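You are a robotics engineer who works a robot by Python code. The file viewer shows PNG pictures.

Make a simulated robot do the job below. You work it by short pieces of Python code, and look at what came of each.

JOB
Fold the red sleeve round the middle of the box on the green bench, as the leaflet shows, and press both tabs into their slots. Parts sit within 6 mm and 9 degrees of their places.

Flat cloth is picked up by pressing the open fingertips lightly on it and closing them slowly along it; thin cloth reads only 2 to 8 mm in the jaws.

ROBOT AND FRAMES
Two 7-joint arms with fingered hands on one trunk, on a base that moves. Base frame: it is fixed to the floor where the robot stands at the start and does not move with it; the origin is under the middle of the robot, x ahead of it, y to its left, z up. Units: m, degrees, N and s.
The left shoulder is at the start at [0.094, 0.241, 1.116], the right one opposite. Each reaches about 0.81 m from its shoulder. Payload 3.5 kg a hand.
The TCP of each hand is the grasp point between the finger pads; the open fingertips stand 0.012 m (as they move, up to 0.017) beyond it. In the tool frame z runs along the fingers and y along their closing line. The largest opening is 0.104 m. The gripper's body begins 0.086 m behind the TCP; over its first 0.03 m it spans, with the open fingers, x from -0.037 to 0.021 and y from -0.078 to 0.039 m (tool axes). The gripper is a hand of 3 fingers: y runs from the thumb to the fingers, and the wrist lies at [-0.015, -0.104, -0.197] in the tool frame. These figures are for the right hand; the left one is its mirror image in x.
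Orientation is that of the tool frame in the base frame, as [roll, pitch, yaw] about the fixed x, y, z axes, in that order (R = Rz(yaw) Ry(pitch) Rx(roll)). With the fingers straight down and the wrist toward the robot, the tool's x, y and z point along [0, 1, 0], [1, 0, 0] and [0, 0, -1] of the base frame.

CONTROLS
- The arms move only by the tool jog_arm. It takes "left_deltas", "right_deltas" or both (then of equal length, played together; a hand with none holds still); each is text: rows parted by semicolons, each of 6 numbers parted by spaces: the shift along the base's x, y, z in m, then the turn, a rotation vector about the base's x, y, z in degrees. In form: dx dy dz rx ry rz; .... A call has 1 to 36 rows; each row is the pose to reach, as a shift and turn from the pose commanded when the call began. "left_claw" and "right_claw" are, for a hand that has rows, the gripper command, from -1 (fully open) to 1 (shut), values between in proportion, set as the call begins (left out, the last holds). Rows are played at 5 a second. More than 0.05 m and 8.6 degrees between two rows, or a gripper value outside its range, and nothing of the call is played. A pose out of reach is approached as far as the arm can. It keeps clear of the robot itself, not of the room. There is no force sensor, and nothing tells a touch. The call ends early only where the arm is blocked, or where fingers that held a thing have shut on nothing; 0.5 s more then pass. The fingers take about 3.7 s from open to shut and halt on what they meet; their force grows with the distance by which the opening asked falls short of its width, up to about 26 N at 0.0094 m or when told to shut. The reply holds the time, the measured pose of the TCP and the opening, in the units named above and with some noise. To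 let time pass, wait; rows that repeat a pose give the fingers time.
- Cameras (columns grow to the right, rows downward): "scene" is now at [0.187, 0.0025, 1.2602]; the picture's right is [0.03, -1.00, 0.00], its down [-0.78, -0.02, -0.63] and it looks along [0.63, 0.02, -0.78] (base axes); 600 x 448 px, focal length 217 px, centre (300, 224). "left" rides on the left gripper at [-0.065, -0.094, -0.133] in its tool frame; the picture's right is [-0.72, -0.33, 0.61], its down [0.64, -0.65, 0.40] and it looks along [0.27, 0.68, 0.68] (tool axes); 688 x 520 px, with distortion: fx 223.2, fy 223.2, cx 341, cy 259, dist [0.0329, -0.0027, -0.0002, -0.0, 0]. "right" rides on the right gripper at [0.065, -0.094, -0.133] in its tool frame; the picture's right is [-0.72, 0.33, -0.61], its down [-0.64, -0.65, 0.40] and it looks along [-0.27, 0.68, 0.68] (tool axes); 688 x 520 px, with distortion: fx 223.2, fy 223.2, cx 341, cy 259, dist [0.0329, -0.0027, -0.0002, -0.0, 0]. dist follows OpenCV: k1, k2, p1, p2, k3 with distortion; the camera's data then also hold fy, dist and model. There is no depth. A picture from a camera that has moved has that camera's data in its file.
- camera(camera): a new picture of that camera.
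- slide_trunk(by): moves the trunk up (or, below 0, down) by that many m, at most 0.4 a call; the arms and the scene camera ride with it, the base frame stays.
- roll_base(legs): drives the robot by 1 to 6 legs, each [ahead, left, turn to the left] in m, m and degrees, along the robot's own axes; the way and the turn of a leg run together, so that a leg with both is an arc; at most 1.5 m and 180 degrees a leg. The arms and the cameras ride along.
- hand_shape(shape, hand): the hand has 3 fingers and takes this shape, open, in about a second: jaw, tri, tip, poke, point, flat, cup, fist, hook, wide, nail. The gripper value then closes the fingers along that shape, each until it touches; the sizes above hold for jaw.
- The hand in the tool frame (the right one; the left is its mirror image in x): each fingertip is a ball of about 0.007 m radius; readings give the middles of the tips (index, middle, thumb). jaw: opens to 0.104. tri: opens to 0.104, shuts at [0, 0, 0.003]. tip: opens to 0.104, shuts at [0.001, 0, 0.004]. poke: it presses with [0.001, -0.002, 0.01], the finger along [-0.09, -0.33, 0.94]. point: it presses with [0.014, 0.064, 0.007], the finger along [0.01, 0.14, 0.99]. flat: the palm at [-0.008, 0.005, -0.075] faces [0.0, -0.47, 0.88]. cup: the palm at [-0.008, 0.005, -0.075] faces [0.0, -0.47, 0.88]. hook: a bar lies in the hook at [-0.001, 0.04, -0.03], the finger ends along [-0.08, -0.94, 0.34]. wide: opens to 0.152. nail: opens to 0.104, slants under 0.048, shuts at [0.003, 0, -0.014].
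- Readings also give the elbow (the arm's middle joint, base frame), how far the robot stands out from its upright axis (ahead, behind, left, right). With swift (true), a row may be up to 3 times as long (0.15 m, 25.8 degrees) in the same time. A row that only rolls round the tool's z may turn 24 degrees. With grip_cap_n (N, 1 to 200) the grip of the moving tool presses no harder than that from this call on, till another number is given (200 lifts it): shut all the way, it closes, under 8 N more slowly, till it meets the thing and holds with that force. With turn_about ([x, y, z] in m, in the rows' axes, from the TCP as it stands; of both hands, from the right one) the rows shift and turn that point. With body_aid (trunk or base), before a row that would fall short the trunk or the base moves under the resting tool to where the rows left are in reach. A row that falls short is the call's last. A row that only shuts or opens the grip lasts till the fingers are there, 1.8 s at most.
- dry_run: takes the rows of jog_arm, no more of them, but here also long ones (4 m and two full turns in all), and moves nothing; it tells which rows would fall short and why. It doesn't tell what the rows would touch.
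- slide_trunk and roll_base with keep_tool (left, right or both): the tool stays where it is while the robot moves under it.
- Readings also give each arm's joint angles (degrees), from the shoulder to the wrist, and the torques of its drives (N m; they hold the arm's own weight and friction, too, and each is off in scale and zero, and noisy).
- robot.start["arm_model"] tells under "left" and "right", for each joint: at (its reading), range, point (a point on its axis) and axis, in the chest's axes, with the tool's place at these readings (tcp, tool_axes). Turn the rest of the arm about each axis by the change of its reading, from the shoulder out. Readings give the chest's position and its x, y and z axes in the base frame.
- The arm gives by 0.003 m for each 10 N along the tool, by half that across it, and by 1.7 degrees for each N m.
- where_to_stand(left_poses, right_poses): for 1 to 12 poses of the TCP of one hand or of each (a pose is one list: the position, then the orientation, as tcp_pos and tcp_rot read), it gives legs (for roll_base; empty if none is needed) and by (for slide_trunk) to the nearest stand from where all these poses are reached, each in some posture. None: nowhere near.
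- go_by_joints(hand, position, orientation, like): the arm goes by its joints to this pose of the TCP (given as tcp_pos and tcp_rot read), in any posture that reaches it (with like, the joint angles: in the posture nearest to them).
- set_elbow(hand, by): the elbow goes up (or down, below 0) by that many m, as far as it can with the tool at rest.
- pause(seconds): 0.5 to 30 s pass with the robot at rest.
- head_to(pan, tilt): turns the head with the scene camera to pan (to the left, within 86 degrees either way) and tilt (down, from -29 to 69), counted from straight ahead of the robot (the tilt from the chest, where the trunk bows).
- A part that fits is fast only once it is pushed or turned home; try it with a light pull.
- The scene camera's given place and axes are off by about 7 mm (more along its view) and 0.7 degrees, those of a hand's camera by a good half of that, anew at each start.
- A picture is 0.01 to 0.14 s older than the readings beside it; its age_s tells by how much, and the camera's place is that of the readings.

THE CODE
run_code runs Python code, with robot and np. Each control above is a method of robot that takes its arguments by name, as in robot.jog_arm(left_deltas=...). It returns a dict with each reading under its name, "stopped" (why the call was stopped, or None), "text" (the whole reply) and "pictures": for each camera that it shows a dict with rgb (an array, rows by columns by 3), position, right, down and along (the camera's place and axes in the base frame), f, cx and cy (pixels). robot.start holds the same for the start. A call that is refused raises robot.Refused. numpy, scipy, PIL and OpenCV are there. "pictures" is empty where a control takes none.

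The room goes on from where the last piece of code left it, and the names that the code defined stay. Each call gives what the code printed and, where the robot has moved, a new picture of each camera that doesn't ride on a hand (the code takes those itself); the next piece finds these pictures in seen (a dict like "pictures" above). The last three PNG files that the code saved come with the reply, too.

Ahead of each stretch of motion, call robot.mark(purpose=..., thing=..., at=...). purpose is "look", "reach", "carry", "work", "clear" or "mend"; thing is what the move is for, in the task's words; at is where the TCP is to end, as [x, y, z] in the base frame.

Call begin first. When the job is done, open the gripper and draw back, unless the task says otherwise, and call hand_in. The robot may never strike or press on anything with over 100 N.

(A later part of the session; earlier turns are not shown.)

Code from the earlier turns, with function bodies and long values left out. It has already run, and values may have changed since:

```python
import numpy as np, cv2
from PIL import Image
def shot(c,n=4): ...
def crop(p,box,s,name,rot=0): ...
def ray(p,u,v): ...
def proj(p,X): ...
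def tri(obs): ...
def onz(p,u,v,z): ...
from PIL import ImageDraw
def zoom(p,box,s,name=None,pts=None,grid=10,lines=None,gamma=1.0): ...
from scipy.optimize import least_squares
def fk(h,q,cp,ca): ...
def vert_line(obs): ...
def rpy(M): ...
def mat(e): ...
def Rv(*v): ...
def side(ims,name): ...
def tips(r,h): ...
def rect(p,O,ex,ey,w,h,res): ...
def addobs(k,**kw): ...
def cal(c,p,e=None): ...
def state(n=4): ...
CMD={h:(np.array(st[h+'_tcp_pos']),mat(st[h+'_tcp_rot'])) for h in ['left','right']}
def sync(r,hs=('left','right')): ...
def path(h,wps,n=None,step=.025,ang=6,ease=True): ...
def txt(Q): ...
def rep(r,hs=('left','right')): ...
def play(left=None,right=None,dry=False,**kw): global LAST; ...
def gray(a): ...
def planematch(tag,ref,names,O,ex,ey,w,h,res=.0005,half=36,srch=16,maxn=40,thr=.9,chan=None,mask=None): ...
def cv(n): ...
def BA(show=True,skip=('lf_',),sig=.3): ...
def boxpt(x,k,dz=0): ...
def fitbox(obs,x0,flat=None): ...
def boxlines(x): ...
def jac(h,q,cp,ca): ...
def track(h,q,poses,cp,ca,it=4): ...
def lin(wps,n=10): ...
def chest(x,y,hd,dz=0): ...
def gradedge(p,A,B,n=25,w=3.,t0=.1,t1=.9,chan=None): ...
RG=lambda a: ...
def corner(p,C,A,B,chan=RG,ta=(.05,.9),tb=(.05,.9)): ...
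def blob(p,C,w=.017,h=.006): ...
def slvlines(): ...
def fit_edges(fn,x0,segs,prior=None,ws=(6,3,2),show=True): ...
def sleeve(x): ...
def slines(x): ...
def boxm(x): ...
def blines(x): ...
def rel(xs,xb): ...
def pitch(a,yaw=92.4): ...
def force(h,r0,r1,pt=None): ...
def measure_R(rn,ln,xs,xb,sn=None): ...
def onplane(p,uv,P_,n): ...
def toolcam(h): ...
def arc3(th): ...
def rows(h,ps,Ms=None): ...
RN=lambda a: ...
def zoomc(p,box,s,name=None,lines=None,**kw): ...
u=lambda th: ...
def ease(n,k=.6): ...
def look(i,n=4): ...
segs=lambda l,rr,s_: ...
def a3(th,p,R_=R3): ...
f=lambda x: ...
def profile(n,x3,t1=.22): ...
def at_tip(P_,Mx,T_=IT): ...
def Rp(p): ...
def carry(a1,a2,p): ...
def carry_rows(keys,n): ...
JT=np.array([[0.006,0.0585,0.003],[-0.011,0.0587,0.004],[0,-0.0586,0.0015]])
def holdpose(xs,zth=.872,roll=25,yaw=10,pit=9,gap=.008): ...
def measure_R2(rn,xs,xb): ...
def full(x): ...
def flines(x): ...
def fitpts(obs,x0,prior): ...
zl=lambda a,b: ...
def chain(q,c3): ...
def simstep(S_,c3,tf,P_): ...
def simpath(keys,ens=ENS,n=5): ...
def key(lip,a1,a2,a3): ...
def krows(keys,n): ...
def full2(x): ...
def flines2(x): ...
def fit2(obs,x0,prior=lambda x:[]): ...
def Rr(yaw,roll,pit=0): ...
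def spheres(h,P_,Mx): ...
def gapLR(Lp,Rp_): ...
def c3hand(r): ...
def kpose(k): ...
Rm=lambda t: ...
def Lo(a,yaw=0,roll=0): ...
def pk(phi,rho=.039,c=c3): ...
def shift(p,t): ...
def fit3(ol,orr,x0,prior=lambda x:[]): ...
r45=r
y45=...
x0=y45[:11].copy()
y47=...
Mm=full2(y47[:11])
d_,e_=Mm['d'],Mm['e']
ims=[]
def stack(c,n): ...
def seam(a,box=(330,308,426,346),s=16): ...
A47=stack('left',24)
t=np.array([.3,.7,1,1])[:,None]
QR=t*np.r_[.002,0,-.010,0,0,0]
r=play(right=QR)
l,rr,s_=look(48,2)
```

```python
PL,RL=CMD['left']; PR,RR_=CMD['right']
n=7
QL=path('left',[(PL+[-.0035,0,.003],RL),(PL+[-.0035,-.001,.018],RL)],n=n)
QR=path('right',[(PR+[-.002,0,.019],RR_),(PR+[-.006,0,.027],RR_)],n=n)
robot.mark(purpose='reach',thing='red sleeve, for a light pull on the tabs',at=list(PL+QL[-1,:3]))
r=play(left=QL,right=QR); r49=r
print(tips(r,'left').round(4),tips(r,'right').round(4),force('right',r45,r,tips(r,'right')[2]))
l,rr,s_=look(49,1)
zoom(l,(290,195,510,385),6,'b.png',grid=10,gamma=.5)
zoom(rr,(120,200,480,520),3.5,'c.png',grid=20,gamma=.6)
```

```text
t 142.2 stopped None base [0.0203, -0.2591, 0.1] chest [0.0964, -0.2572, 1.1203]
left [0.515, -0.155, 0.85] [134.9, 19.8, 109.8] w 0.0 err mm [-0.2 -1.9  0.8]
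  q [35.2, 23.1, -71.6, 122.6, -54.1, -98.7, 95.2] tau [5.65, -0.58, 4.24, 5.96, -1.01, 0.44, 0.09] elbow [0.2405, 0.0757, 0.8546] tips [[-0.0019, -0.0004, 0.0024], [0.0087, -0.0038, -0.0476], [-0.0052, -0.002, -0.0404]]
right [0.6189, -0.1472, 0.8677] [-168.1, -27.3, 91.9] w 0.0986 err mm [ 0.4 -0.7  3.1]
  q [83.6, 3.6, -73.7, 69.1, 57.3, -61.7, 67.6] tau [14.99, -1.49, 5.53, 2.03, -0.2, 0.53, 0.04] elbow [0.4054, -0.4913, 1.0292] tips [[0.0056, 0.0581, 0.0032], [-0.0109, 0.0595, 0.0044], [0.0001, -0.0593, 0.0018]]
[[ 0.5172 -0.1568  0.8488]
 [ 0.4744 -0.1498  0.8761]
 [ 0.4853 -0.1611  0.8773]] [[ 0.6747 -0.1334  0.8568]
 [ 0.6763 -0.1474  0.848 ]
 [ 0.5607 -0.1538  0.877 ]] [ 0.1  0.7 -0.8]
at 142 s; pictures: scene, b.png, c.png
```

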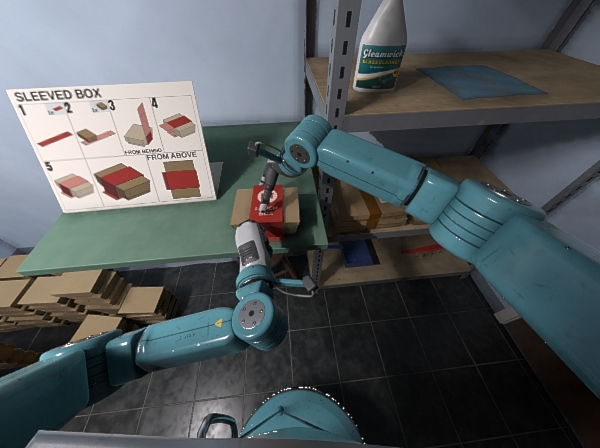

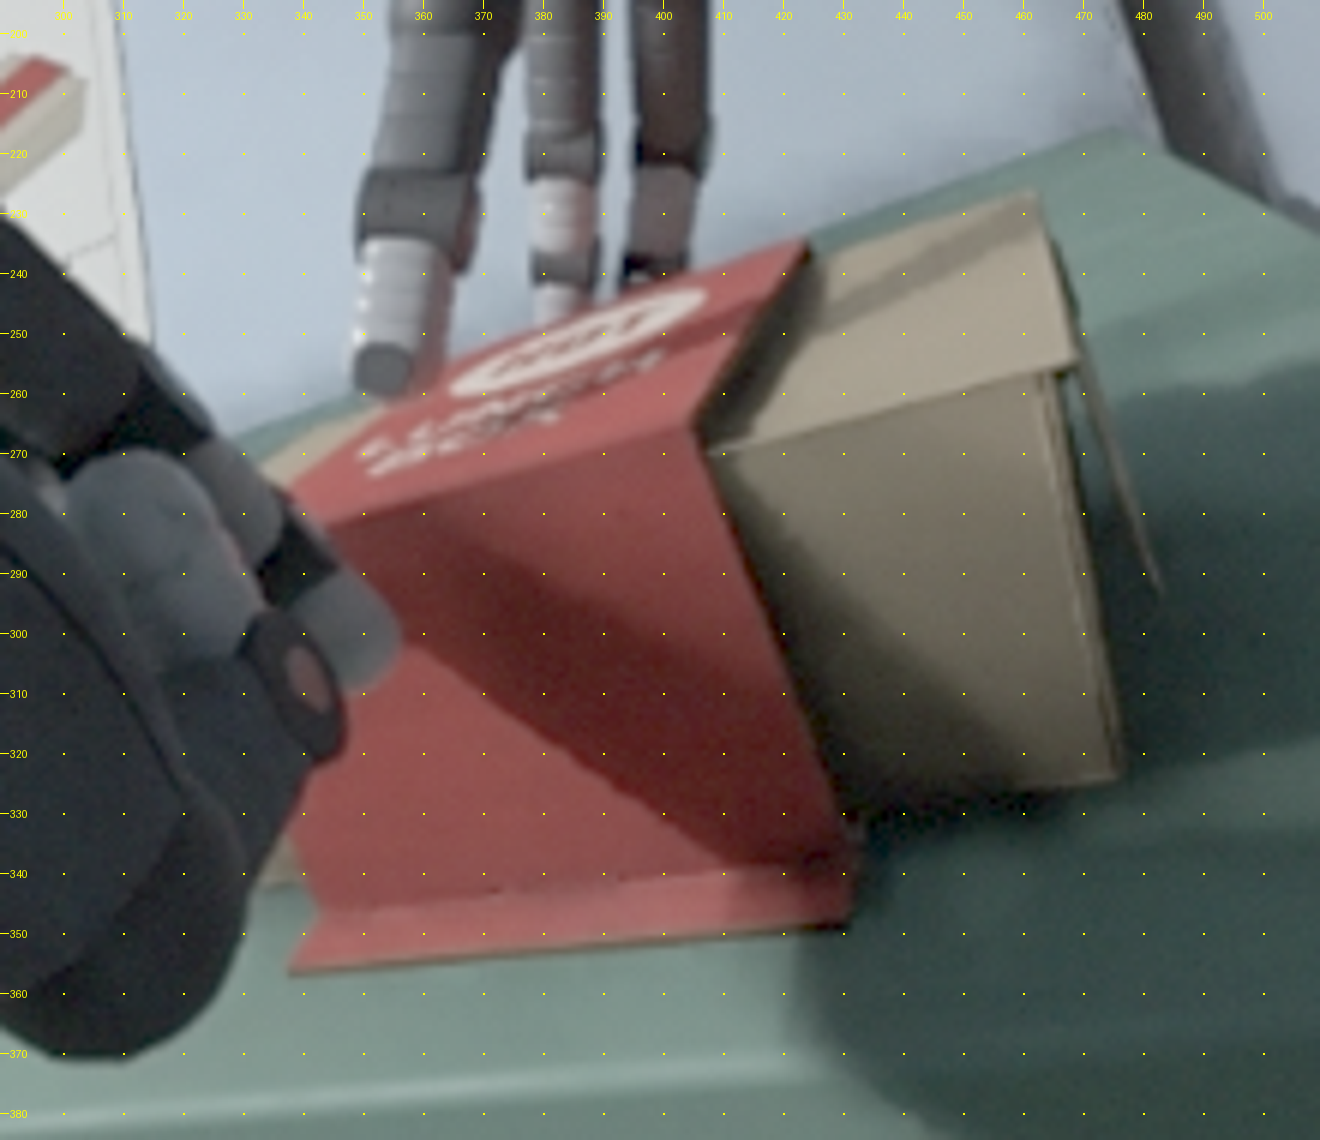

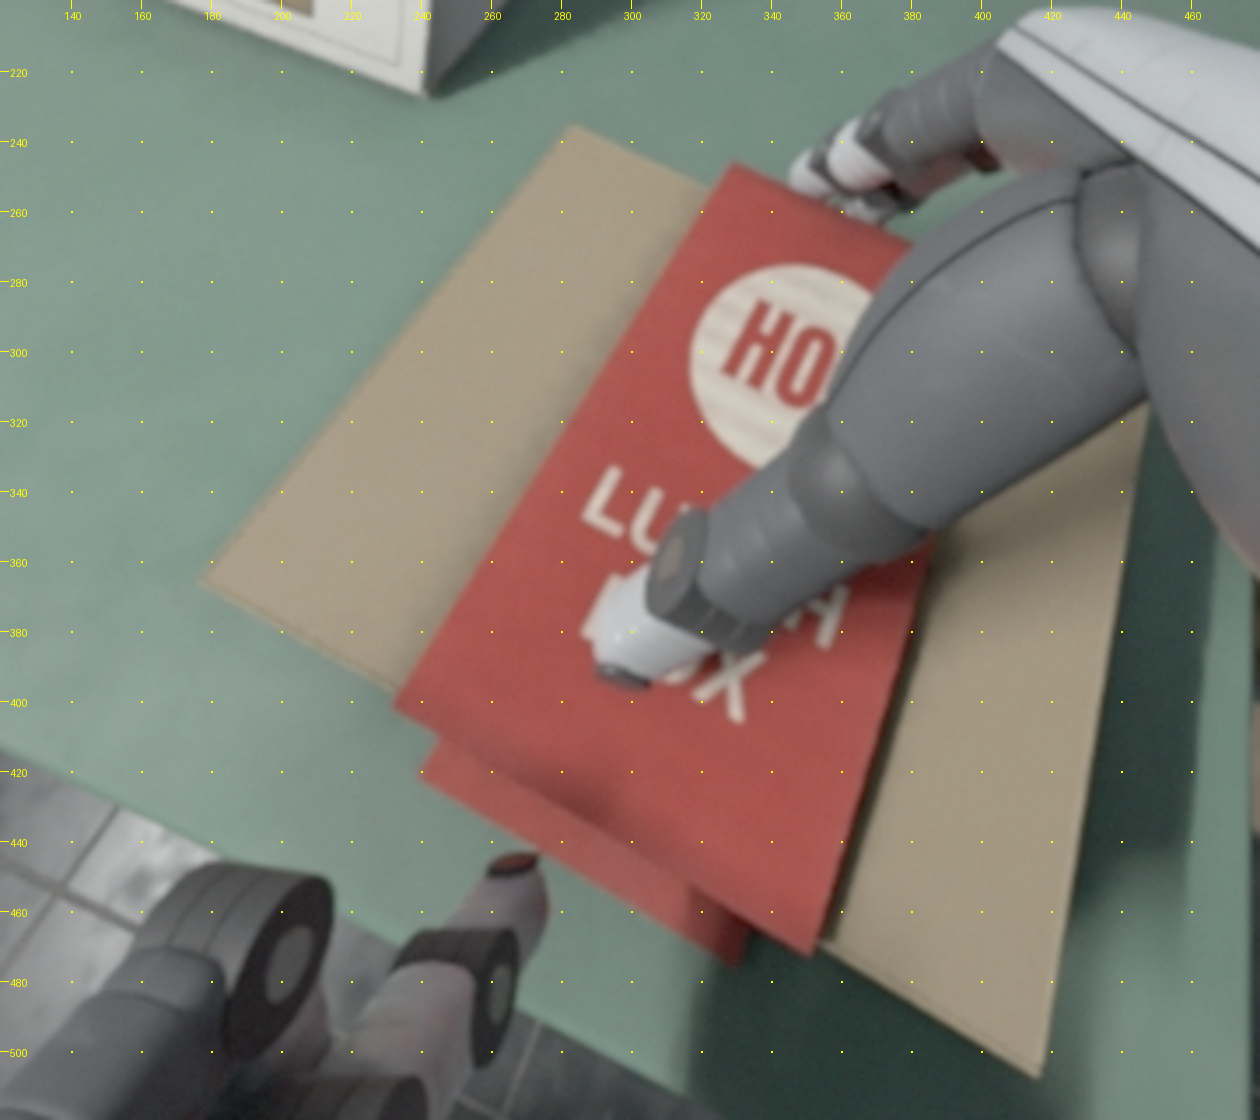

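```python
x0=y47[:11].copy(); x0[2]=6
y49=fit3([('c2R',(424,233.7)),('c3R',(404,264)),('fR',(431,337.5)),('nR',(430.5,347.7)),('NR',(469,254)),('FR',(462,225.7)),('nL',(337,355.7)),('fL',(343,346.3))],
 [('c3L',(231,401.3)),('c3R',(351,473)),('NL',(175.3,364.7)),('FL',(282.7,234.3)),('c2L',(328.3,245.3)),('nL',(238,421)),('nR',(330.3,476)),('NR',(417,508))],x0)
zoomc(shift(l,y49[11:]),(290,195,510,385),6,'b.png',lines=flines2(y49[:11]),grid=10,gamma=.5)
```

```text
[ 0.9  0.4 -0.1  0.7  0.3 -0.9  0.4  0.2 -0.9 -0.7  0.2 -0.4  0.6  0.5 -0.9  0.4 -0.6  0.2 -0.3 -0.6  0.4  0.8  0.5  0.2  0.4 -0.1  0.7  0.2 -0.3 -0.1 -0.3
 -0.1  0.3  1.  -0.1 -0.4  0.3]
[ 0.5207 -0.1625  4.2405  0.1632 90.9734 88.3674 87.6662 -4.1033  1.84   -0.1474  1.0241 -0.5269 -2.0755  1.6449]
{'n': [0.5207, -0.1625, 0.8042], 's': [0.5348, -0.1615, 0.8043], 'c1': [0.6703, -0.1514, 0.8047], 'c2': [0.6691, -0.1515, 0.8616], 'c3': [0.5343, -0.1615, 0.8628], 'f': [0.5315, -0.1617, 0.8061], 'bc': [0.5981, -0.1549, 0.8582]}
at 142 s; pictures: b.png
```

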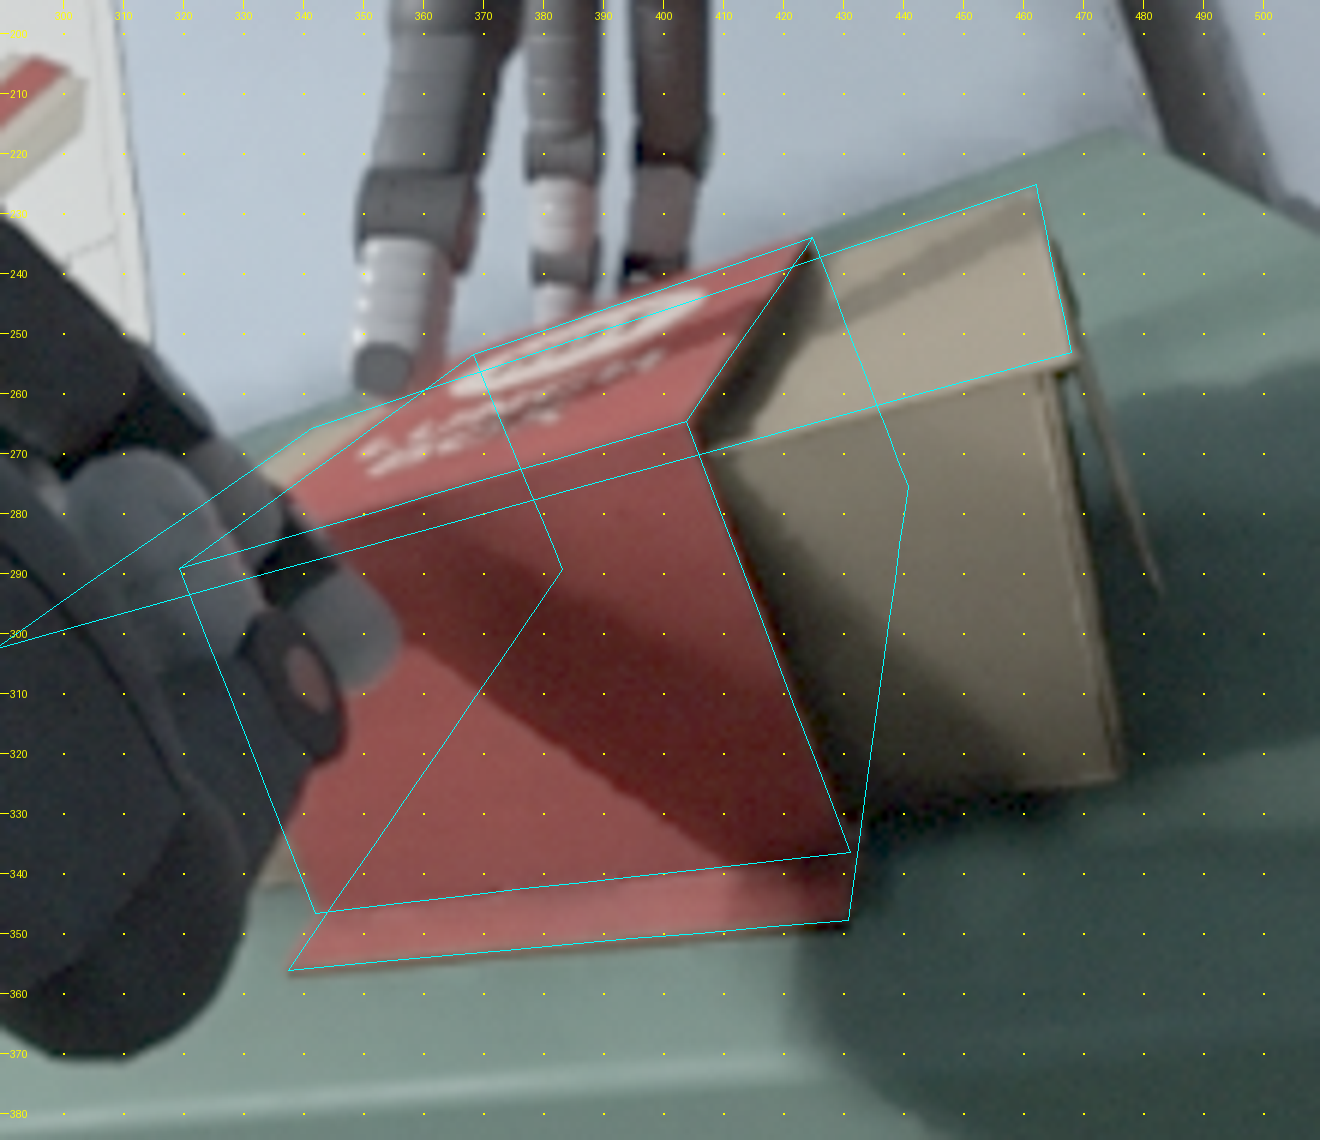

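```python
PL,RL=CMD['left']
Q=np.array([[.004,.002,0,0,0,0],[.008,.003,0,0,0,0],[.0098,.003,.0005,0,0,0],[.0102,.003,.003,0,0,0],[.0104,.003,.0058,0,0,0]])
QR=np.zeros((5,6)); QR[3,0]=.0008; QR[4,0]=.0015
robot.mark(purpose='work',thing='tabs, checked with a light pull',at=list(PL+Q[-1,:3]))
r=play(left=Q,right=QR); r50=r
print(tips(r,'left').round(4),tips(r,'right').round(4),force('right',r49,r,tips(r,'right')[0]))
l,rr,s_=look(50,1)
zoom(l,(290,195,510,385),6,'b.png',grid=10,gamma=.5)
zoom(rr,(120,200,480,520),3.5,'c.png',grid=20,gamma=.6)
```

```text
t 143.7 stopped None base [0.0203, -0.2591, 0.1] chest [0.0964, -0.2572, 1.1203]
left [0.5249, -0.1516, 0.8553] [134.9, 19.9, 109.7] w 0.0 err mm [-0.7 -1.5  0.3]
  q [36.1, 23.3, -70.1, 122.4, -52.4, -97.7, 94.6] tau [6.55, -0.26, 4.57, 6.03, -1.2, 0.36, 0.05] elbow [0.2432, 0.0752, 0.8564] tips [[-0.0027, -0.001, 0.0031], [0.0087, -0.0038, -0.0476], [-0.0052, -0.002, -0.0404]]
right [0.6215, -0.1456, 0.8669] [-168.1, -27.4, 91.9] w 0.0967 err mm [1.5 0.9 2.3]
  q [83.7, 3.2, -73.6, 68.2, 57.6, -61.5, 67.0] tau [15.09, -2.59, 5.05, 1.65, -0.03, 0.45, 0.0] elbow [0.4043, -0.4862, 1.0282] tips [[0.0075, 0.0589, 0.0027], [-0.0105, 0.0603, 0.0046], [0.0001, -0.0593, 0.0018]]
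[[ 0.5275 -0.1544  0.8535]
 [ 0.4843 -0.1463  0.8814]
 [ 0.4952 -0.1576  0.8826]] [[ 0.6781 -0.1303  0.8572]
 [ 0.6796 -0.1452  0.847 ]
 [ 0.5633 -0.1523  0.8762]] [ 0.4 -0.6  0.8]
at 144 s; pictures: scene, b.png, c.png
```

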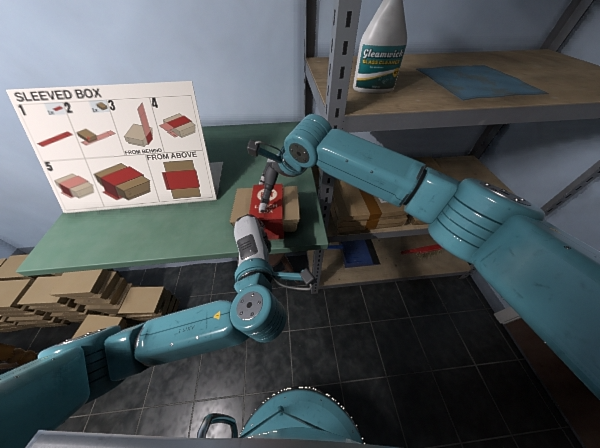

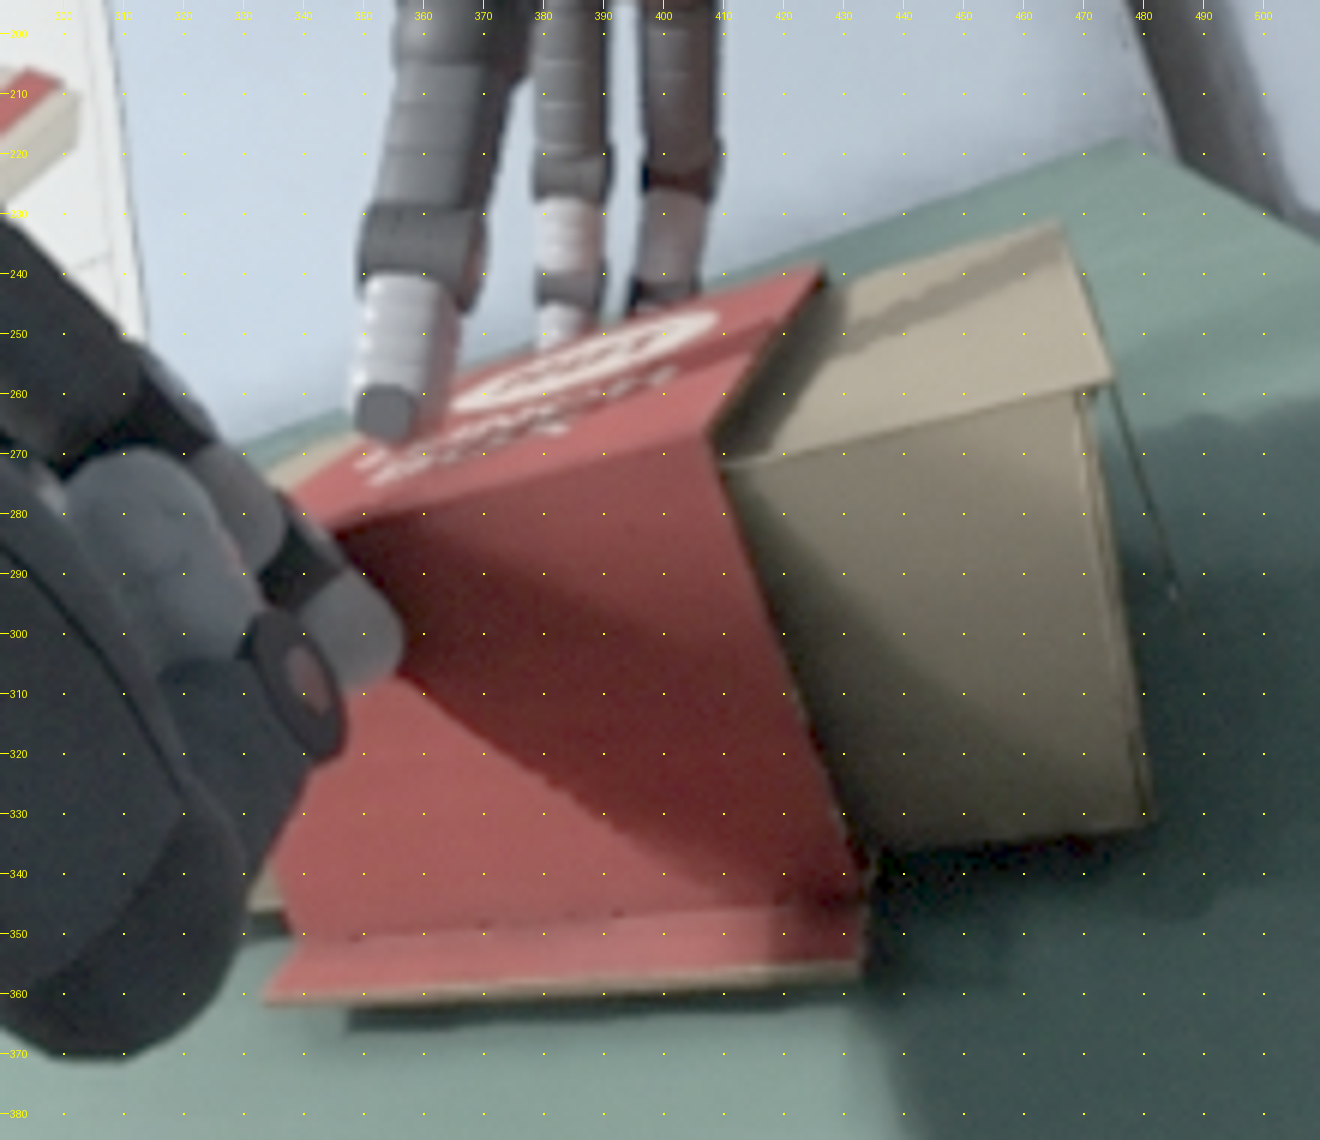

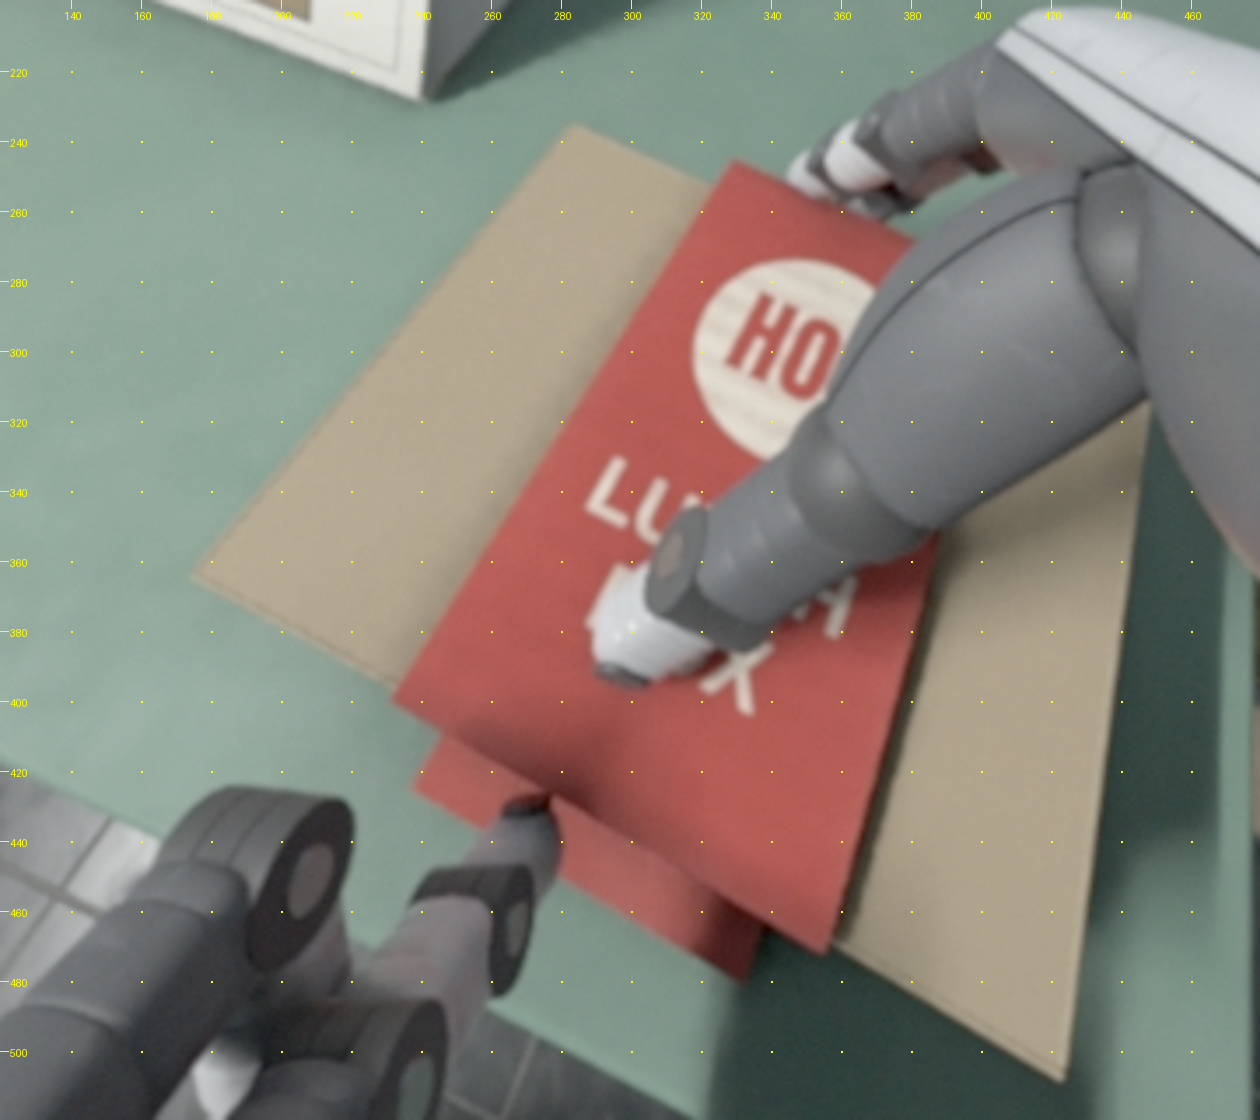

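```python
def fit4(ol,orr,x0,prior=lambda y:[]):
    def rs(y):
        Mm=full2(y[:11]); l2=shift(l,y[11:])
        return np.concatenate([proj(l2,Mm[k])-uv for k,uv in ol]+[proj(rr,Mm[k])-uv for k,uv in orr]+[np.r_[(Mm['c1'][2]-.8042)*1000,y[11:]*.2],prior(y)])
    s=least_squares(rs,np.r_[x0[:11],0,0,0],x_scale='jac'); print(s.fun.round(1)); print(s.x.round(4))
    Mm=full2(s.x[:11]); print({k:Mm[k].round(4).tolist() for k in ['n','s','c1','c2','c3','f','bc']}); return s.x
y50=fit4([('c2R',(426.5,237.7)),('c3R',(406.5,265.5)),('fR',(433.5,344.5)),('nR',(432.5,354.5)),('NR',(474.7,256.7)),('FR',(465.7,230.7)),('nL',(333.3,360.5)),('fL',(339,351))],
 [('c3L',(230.7,400)),('c3R',(355.3,472.3)),('NL',(172.7,364.5)),('FL',(283,234.3)),('c2L',(328.5,244.5)),('nL',(236.3,424.7)),('nR',(333,481)),('NR',(423.5,509))],y49)
print(tri([(shift(l,y50[11:]),348,301),(rr,270.5,438)]), CMD['left'][0]+CMD['left'][1]@np.array([-.0016,.0003,.0034]))
```

```text
[ 0.6  1.1 -1.2  0.4 -0.1 -1.4  1.   0.1 -1.4 -2.2 -0.4 -0.6  1.8  1.9  0.3  1.9 -0.3 -0.   0.2 -0.1  0.2  0.3  0.3 -0.2  0.8 -0.2  0.2 -0.2 -1.4 -0.4  0.3
  0.4 -0.3 -0.1 -0.2  0.2]
[ 0.5224 -0.1623  4.6669 -2.1472 90.9119 88.2884 86.6798 -4.4713  1.7493 -0.0354  6.2741 -0.5744 -1.2042  1.2108]
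{'n': [0.5224, -0.1623, 0.8095], 's': [0.5365, -0.1612, 0.8089], 'c1': [0.6718, -0.1501, 0.8039], 'c2': [0.673, -0.15, 0.8608], 'c3': [0.5384, -0.161, 0.8678], 'f': [0.5322, -0.1615, 0.8113], 'bc': [0.6014, -0.1541, 0.8603]}
(array([ 0.5303, -0.1516,  0.8552]), [array([ 0.2, -0.1]), array([-0.3,  0. ])]) [ 0.5288 -0.1514  0.8535]
at 144 s; pictures: none, as the robot has not moved
```

```python
Mm=full2(y50[:11]); d_,e_=Mm['d'],Mm['e']; PT=np.array([-.0016,.0003,.0034])
def sp(a,b,z): q=Mm['c1']-a*d_+b*e_; q[2]=z; return q
PL,RL=CMD['left']; PR,RR_=CMD['right']
tp=[sp(.1445,.010,.8505),sp(.147,.011,.8475),sp(.150,.022,.845),sp(.150,.04,.842),sp(.148,.054,.840),sp(.144,.059,.840),sp(.1400,.059,.840),sp(.1372,.0585,.840)]
QL=rows('left',[at_tip(p,RL,PT)[0] for p in tp])
QR=np.array([0,.1,.4,.7,.92,1,1,1])[:,None]*np.array([.002,-.005,-.013,0,0,0])
robot.mark(purpose='work',thing='box, centred in the sleeve',at=list(PL+QL[-1,:3]))
r=play(left=QL,right=QR); r51=r
print(tips(r,'left').round(4),tips(r,'right').round(4),force('right',r49,r,tips(r,'right')[2]))
l,rr,s_=look(51,1)
zoom(l,(300,195,560,385),5,'b.png',grid=10,gamma=.5)
zoom(rr,(120,200,480,520),3.5,'c.png',grid=20,gamma=.6)
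def topview(rr,Mm,name):
    d_,e_=Mm['d'],Mm['e']; ims=[]
    for z in (.857,.8615):
        O=Mm['c1']+.02*d_+.1*e_; O[2]=z
        im=Image.fromarray(rect(rr,O,-e_,-d_,.2,.18,.00025)); dr=ImageDraw.Draw(im)
        for a in (-.0825,-.04,.04,.0825): dr.line([(.1+a)/.00025,0,(.1+a)/.00025,720],fill=(0,255,255))
        for a in (0,.0055,.1305,.1358): dr.line([0,(.02+a)/.00025,800,(.02+a)/.00025],fill=(0,255,255))
        ims.append(im)
    side(ims,name)
topview(rr,Mm,'a.png')
```

```text
t 146.4 stopped None base [0.0203, -0.2591, 0.1] chest [0.0963, -0.2572, 1.1198]
left [0.5265, -0.1014, 0.8426] [134.9, 19.9, 109.7] w 0.0 err mm [-0.5  0.4  1.1]
  q [34.1, 33.3, -68.2, 125.6, -49.8, -93.7, 100.1] tau [6.59, 0.88, 4.65, 5.93, -1.13, 0.19, 0.01] elbow [0.228, 0.1278, 0.8732] tips [[-0.0017, 0.0009, 0.0037], [0.0087, -0.0038, -0.0476], [-0.0052, -0.002, -0.0404]]
right [0.6244, -0.1507, 0.8555] [-167.7, -27.5, 91.7] w 0.0966 err mm [2.4 0.8 3.9]
  q [82.7, 3.5, -73.7, 67.2, 57.7, -60.4, 65.9] tau [12.93, -1.6, 3.6, 1.33, -0.34, 0.04, -0.23] elbow [0.402, -0.4897, 1.0241] tips [[0.0064, 0.0584, 0.0026], [-0.0106, 0.0588, 0.0036], [0.0012, -0.061, 0.0002]]
[[ 0.5303 -0.1024  0.8413]
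 [ 0.4859 -0.0961  0.8687]
 [ 0.4968 -0.1074  0.8699]] [[ 0.6805 -0.1364  0.8452]
 [ 0.6811 -0.151   0.8364]
 [ 0.5649 -0.1573  0.8674]] [0.9 0.1 4.9]
at 149 s; pictures: scene, b.png, c.png, a.png
```

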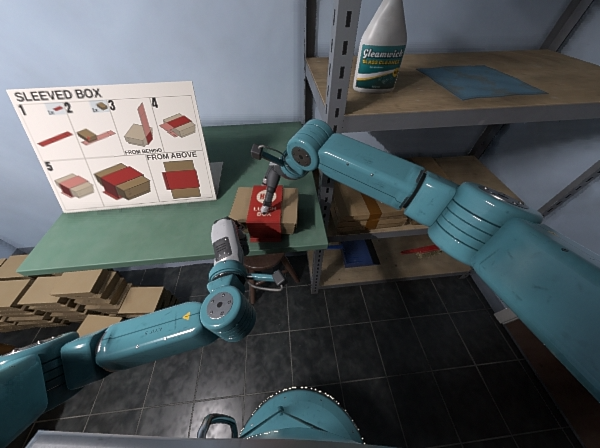

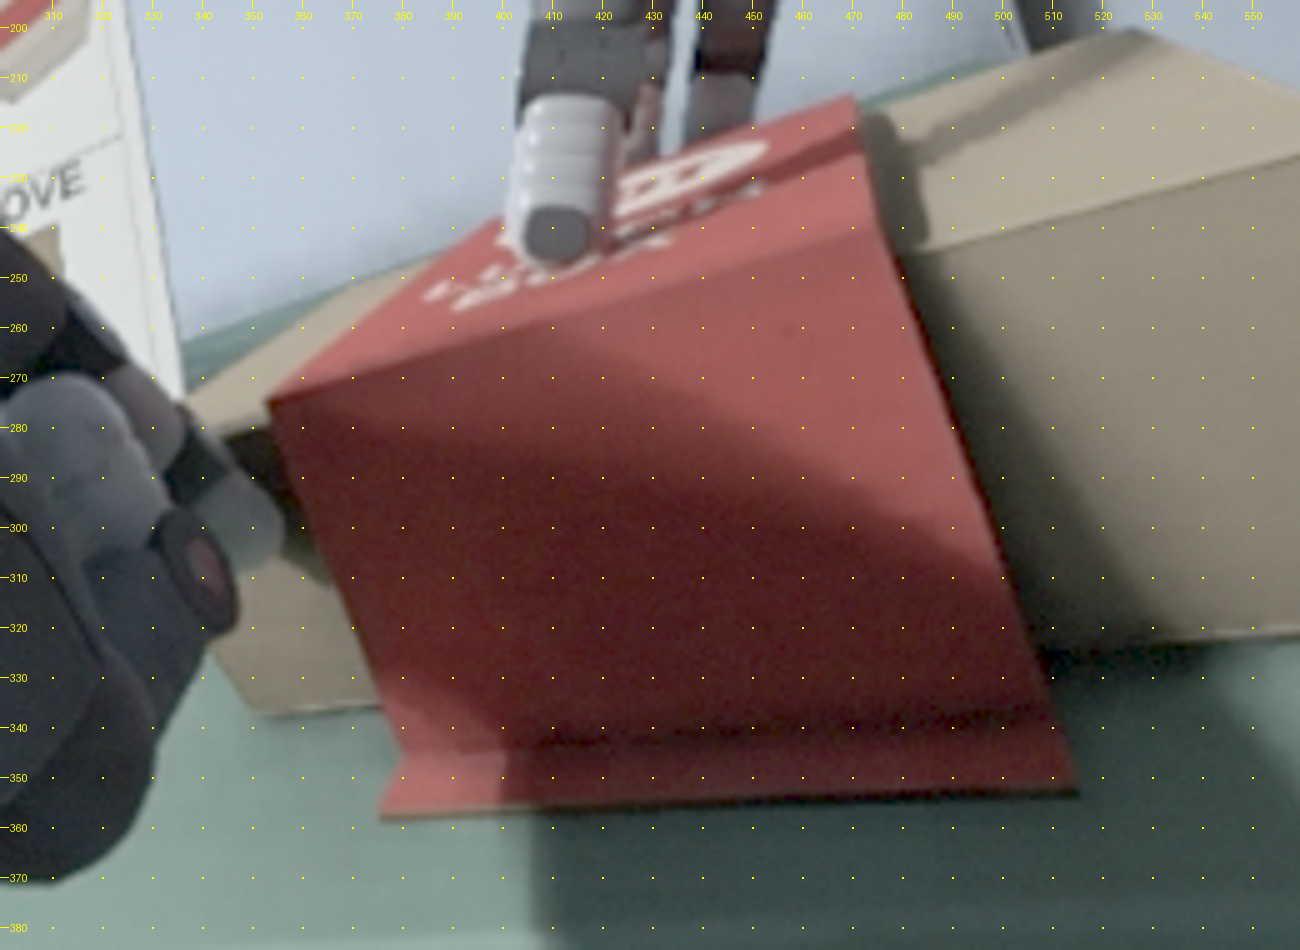

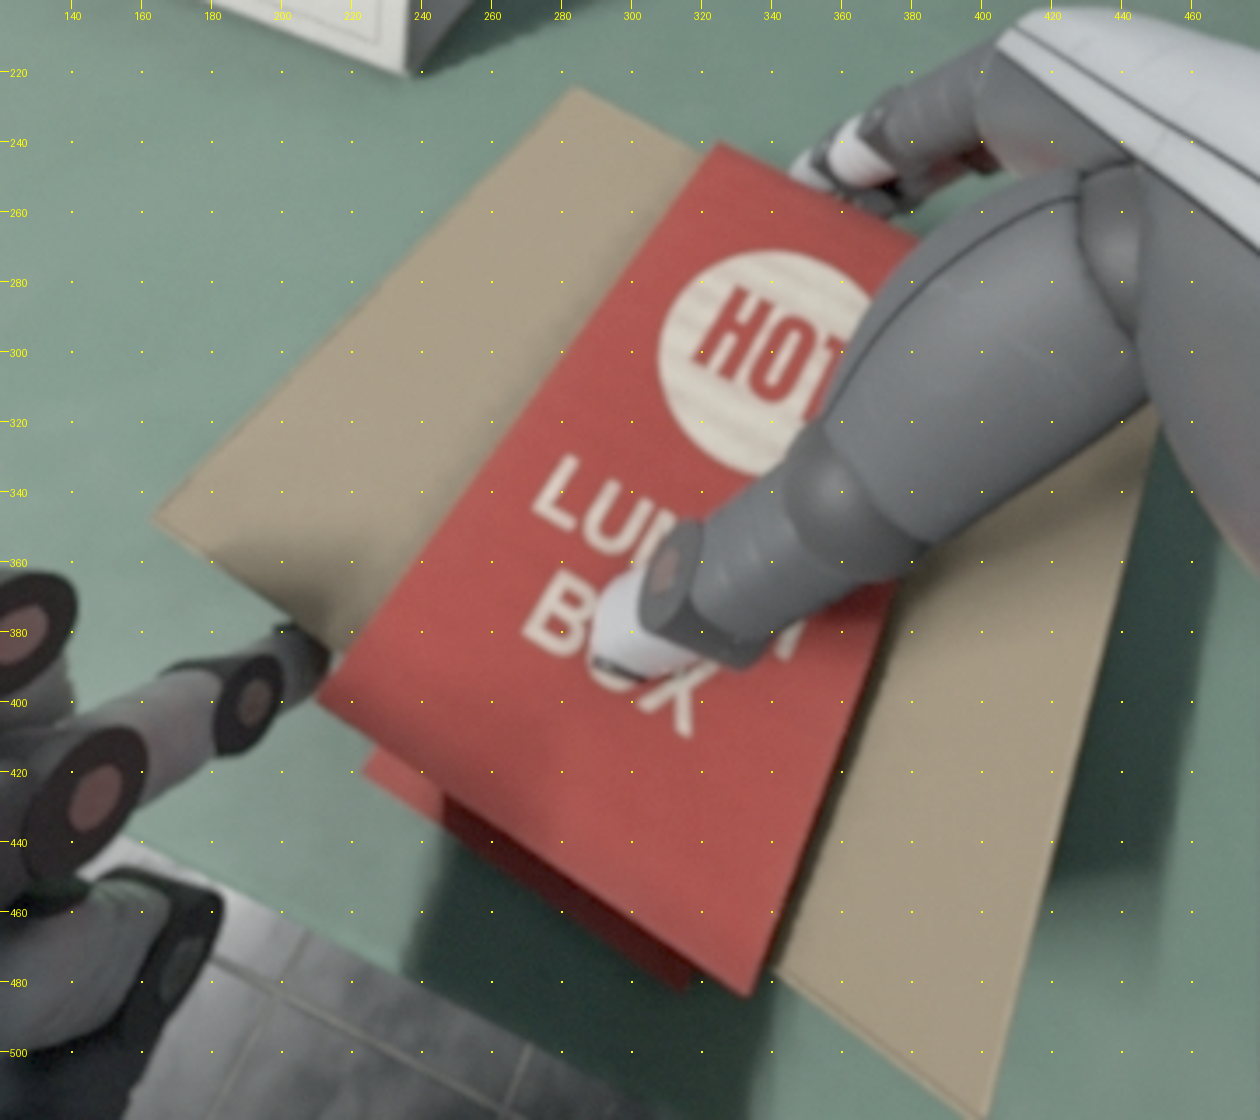

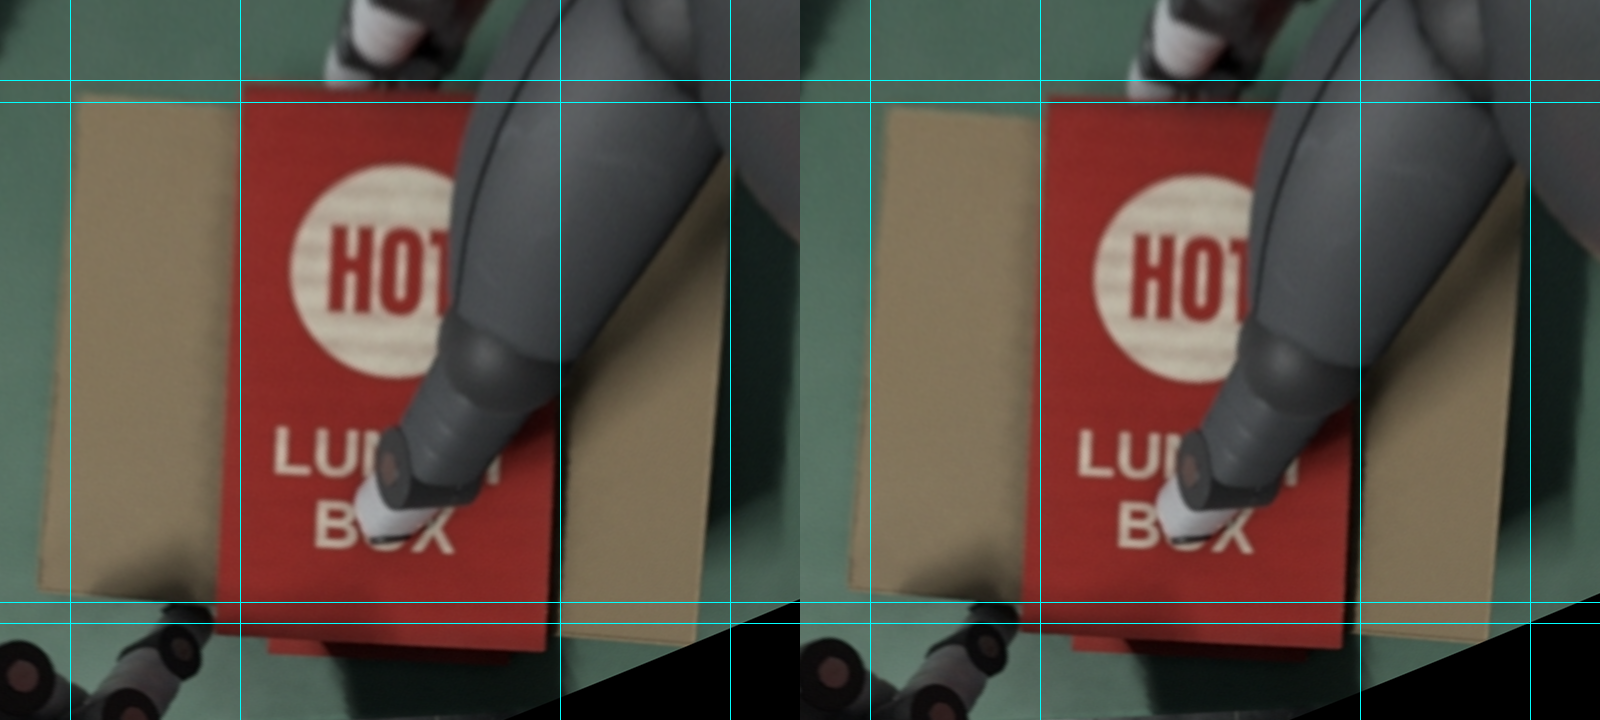

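```python
x0=y49[:11].copy(); x0[2]=2
y51=fit3([('c2R',(470,213)),('c3R',(475.5,239.5)),('c3L',(352,274.5)),('fR',(510.5,338)),('nR',(515,352)),('FR',(526,200)),('nL',(375,357.5)),('fL',(380,344.7))],
 [('c3L',(209,399.5)),('c3R',(333.3,484.7)),('NL',(161.7,347.7)),('FL',(283.5,223.5)),('c2L',(324.3,239.5)),('nL',(222.3,419.7)),('nR',(314.7,483.7)),('NR',(401,520))],x0)
Mm=full2(y51[:11]); topview(rr,Mm,'a.png')
```

```text
[ 1.1  0.6 -0.7 -0.1  0.2  0.6  0.  -1.3  0.4 -0.  -0.6 -0.7  0.4  0.1 -0.5  1.3 -0.3  0.5 -0.7 -0.7  0.  -0.2  0.1 -0.   0.7  0.2  0.1  0.3  0.2 -0.1  0.1
  0.2  0.1  0.2  0.4 -0.2  0. ]
[ 0.518  -0.157   1.8093  0.0268 90.9271 88.5138 87.5847 -0.0592  2.035  -1.705   0.1677  2.079  -0.9941  0.1041]
{'n': [0.518, -0.157, 0.8034], 's': [0.5322, -0.1565, 0.8034], 'c1': [0.6679, -0.1522, 0.8034], 'c2': [0.6669, -0.1523, 0.8604], 'c3': [0.5318, -0.1565, 0.8617], 'f': [0.5289, -0.1566, 0.805], 'bc': [0.5998, -0.1524, 0.8572]}
at 149 s; pictures: a.png
```

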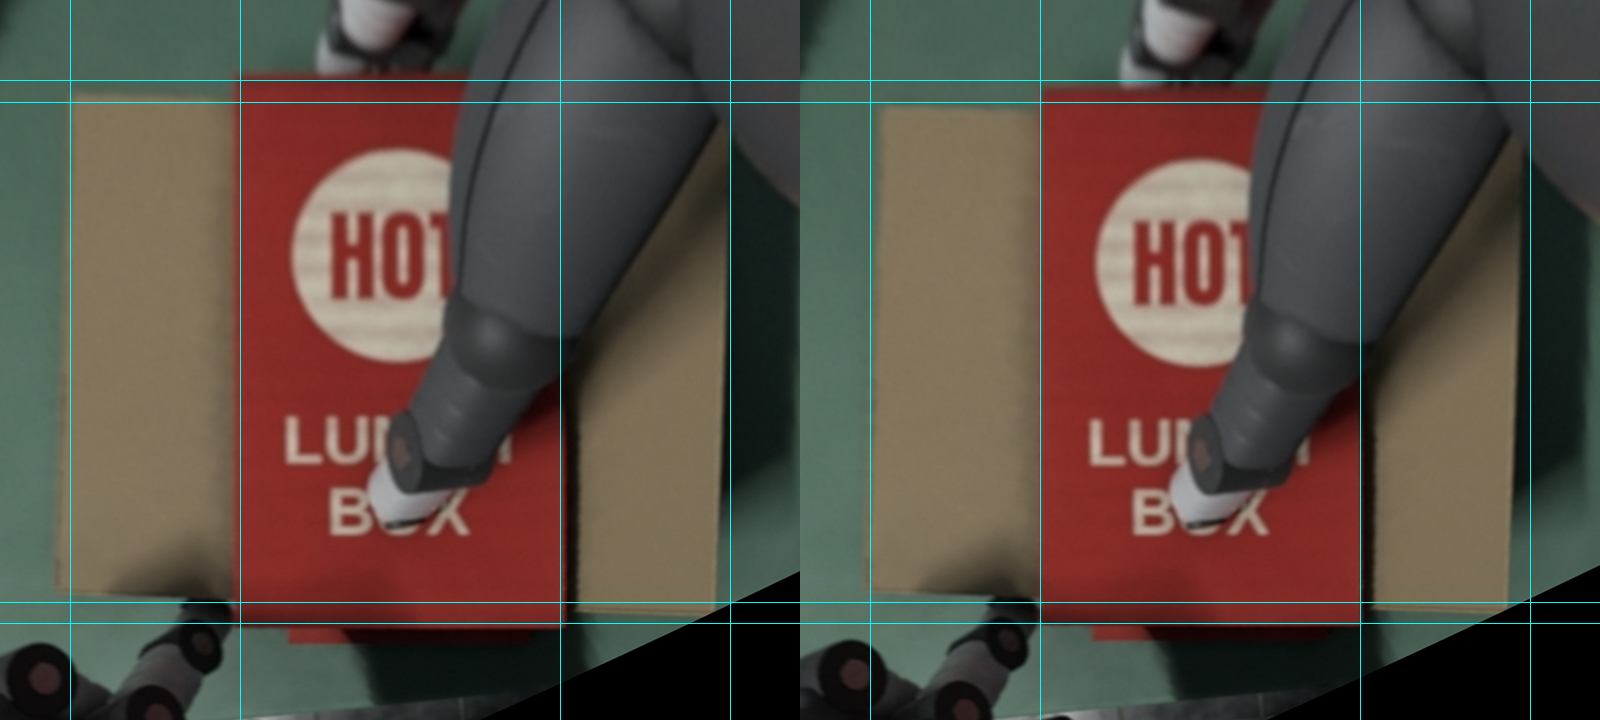

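```python
PL,RL=CMD['left']; PR,RR_=CMD['right']
n=11
eL=(np.array([.44,-.04,.91]),Lo(-35,5,-15)); eR=(np.array([.53,-.31,.96]),Rr(20,28,0))
QL=path('left',[(PL+[-.025,0,.004],RL),eL],n=n)
QR=path('right',[(PR+[.002,0,.022],RR_),(PR+[-.002,-.012,.058],RR_),eR],n=n)
d=robot.dry_run(left_deltas=txt(QL),right_deltas=txt(QR)); print(d['text'])
for b in QR: print((PR+b[:3]+JT@(Rv(*b[3:])@RR_).T)[1].round(3),end=' ')
if 'every row' in d['text']:
    robot.mark(purpose='clear',thing='sleeved box',at=list(eR[0]))
    r=play(left=QL,right=QR,left_claw=-1,right_claw=-1)
    r=robot.hand_shape(shape='jaw',hand='left'); LAST=r; rep(r); print(tips(r,'left').round(3))
    l,rr,s_=look(52,2)
    zoom(l,(300,150,688,420),4,'b.png',grid=20,gamma=.6)
    zoom(rr,(130,170,400,400),5,'c.png',grid=10,gamma=.6)
    zoom(s_,(205,165,335,270),9,'a.png',grid=10,gamma=.7)
```

```text
left hand would fall short: row 7, 8, 9, 10, 11 (row 7: joint 4 at its end (1 is at the shoulder); short by 0.008 m and 1.0 degrees; the last pose is in reach with the trunk moved by 0.1 m; with body_aid the robot looks for a place from which the rows are in reach)
left fingertips at the last pose, as now bent (base frame): [[0.442, -0.043, 0.909], [0.409, -0.025, 0.944], [0.413, -0.041, 0.943]]
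right fingertips at the last pose, as now bent (base frame): [[0.585, -0.283, 0.963], [0.59, -0.297, 0.954], [0.477, -0.328, 0.96]]
[ 0.68  -0.152  0.844] [ 0.68  -0.153  0.862] [ 0.678 -0.16   0.885] [ 0.673 -0.172  0.898] [ 0.666 -0.186  0.911] [ 0.655 -0.204  0.923] [ 0.642 -0.224  0.933] [ 0.627 -0.245  0.941] [ 0.611 -0.266  0.946] [ 0.598 -0.284  0.95 ] [ 0.588 -0.297  0.951]
at 151 s; pictures: scene
```

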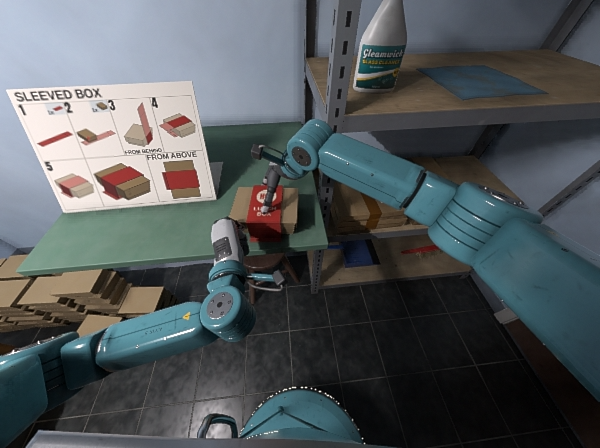

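```python
for eL in [(np.array([.46,.02,.91]),Lo(-20,-15,-15)),(np.array([.46,.05,.91]),Lo(-15,-25,-20)),(np.array([.48,.05,.92]),Lo(-10,-25,-20))]:
    QL=path('left',[(PL+[-.025,.002,.006],RL),eL],n=13)
    QR=path('right',[(PR+[.002,0,.022],RR_),(PR+[-.002,-.012,.058],RR_),eR],n=13)
    d=robot.dry_run(left_deltas=txt(QL),right_deltas=txt(QR)); print(d['text'])
    if 'every row' in d['text']: break
print([(PL+b[:3]).round(3).tolist() for b in QL], np.linalg.norm(np.diff(QL[:,3:],axis=0),axis=1).max())
if 'every row' in d['text']:
    robot.mark(purpose='clear',thing='sleeved box',at=list(eR[0]))
    r=play(left=QL,right=QR,left_claw=-1,right_claw=-1)
    r=robot.hand_shape(shape='jaw',hand='left'); LAST=r; rep(r); print(tips(r,'left').round(3))
    l,rr,s_=look(52,2)
    zoom(l,(340,130,688,380),4,'b.png',grid=20,gamma=.6)
    zoom(rr,(170,170,440,380),5,'c.png',grid=10,gamma=.6)
    zoom(s_,(205,165,335,270),9,'a.png',grid=10,gamma=.7)
```

```text
left hand would fall short: row 7, 8, 9, 10, 11, 12, 13 (row 7: joint 4 at its end (1 is at the shoulder); short by 0.011 m and 3.0 degrees; another posture of the arm reaches the last pose; with body_aid the robot looks for a place from which the rows are in reach)
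left fingertips at the last pose, as now bent (base frame): [[0.461, 0.016, 0.908], [0.447, 0.043, 0.95], [0.444, 0.027, 0.948]]
right fingertips at the last pose, as now bent (base frame): [[0.585, -0.283, 0.963], [0.59, -0.297, 0.954], [0.477, -0.329, 0.961]]
left hand would fall short: row 6, 7, 8, 9, 10, 11, 12, 13 (row 6: joint 4 at its end (1 is at the shoulder); short by 0.004 m and 1.0 degrees; another posture of the arm reaches the last pose; with body_aid the robot looks for a place from which the rows are in reach)
left fingertips at the last pose, as now bent (base frame): [[0.46, 0.046, 0.909], [0.456, 0.077, 0.949], [0.451, 0.062, 0.949]]
right fingertips at the last pose, as now bent (base frame): [[0.585, -0.283, 0.963], [0.59, -0.297, 0.954], [0.477, -0.329, 0.961]]
left hand would fall short: row 7, 8, 9, 10, 11, 12, 13 (row 7: joint 4 at its end (1 is at the shoulder); short by 0.018 m and 7.0 degrees; another posture of the arm reaches the last pose; with body_aid the robot looks for a place from which the rows are in reach)
left fingertips at the last pose, as now bent (base frame): [[0.48, 0.046, 0.918], [0.48, 0.076, 0.96], [0.474, 0.061, 0.96]]
right fingertips at the last pose, as now bent (base frame): [[0.585, -0.283, 0.963], [0.59, -0.297, 0.954], [0.477, -0.329, 0.961]]
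[[0.513, -0.101, 0.844], [0.501, -0.099, 0.848], [0.497, -0.096, 0.854], [0.493, -0.09, 0.86], [0.49, -0.081, 0.867], [0.487, -0.069, 0.875], [0.484, -0.053, 0.882], [0.482, -0.036, 0.89], [0.481, -0.016, 0.898], [0.481, 0.003, 0.905], [0.48, 0.022, 0.911], [0.48, 0.038, 0.916], [0.48, 0.05, 0.92]] 9.180427474040732
at 154 s; pictures: scene
```

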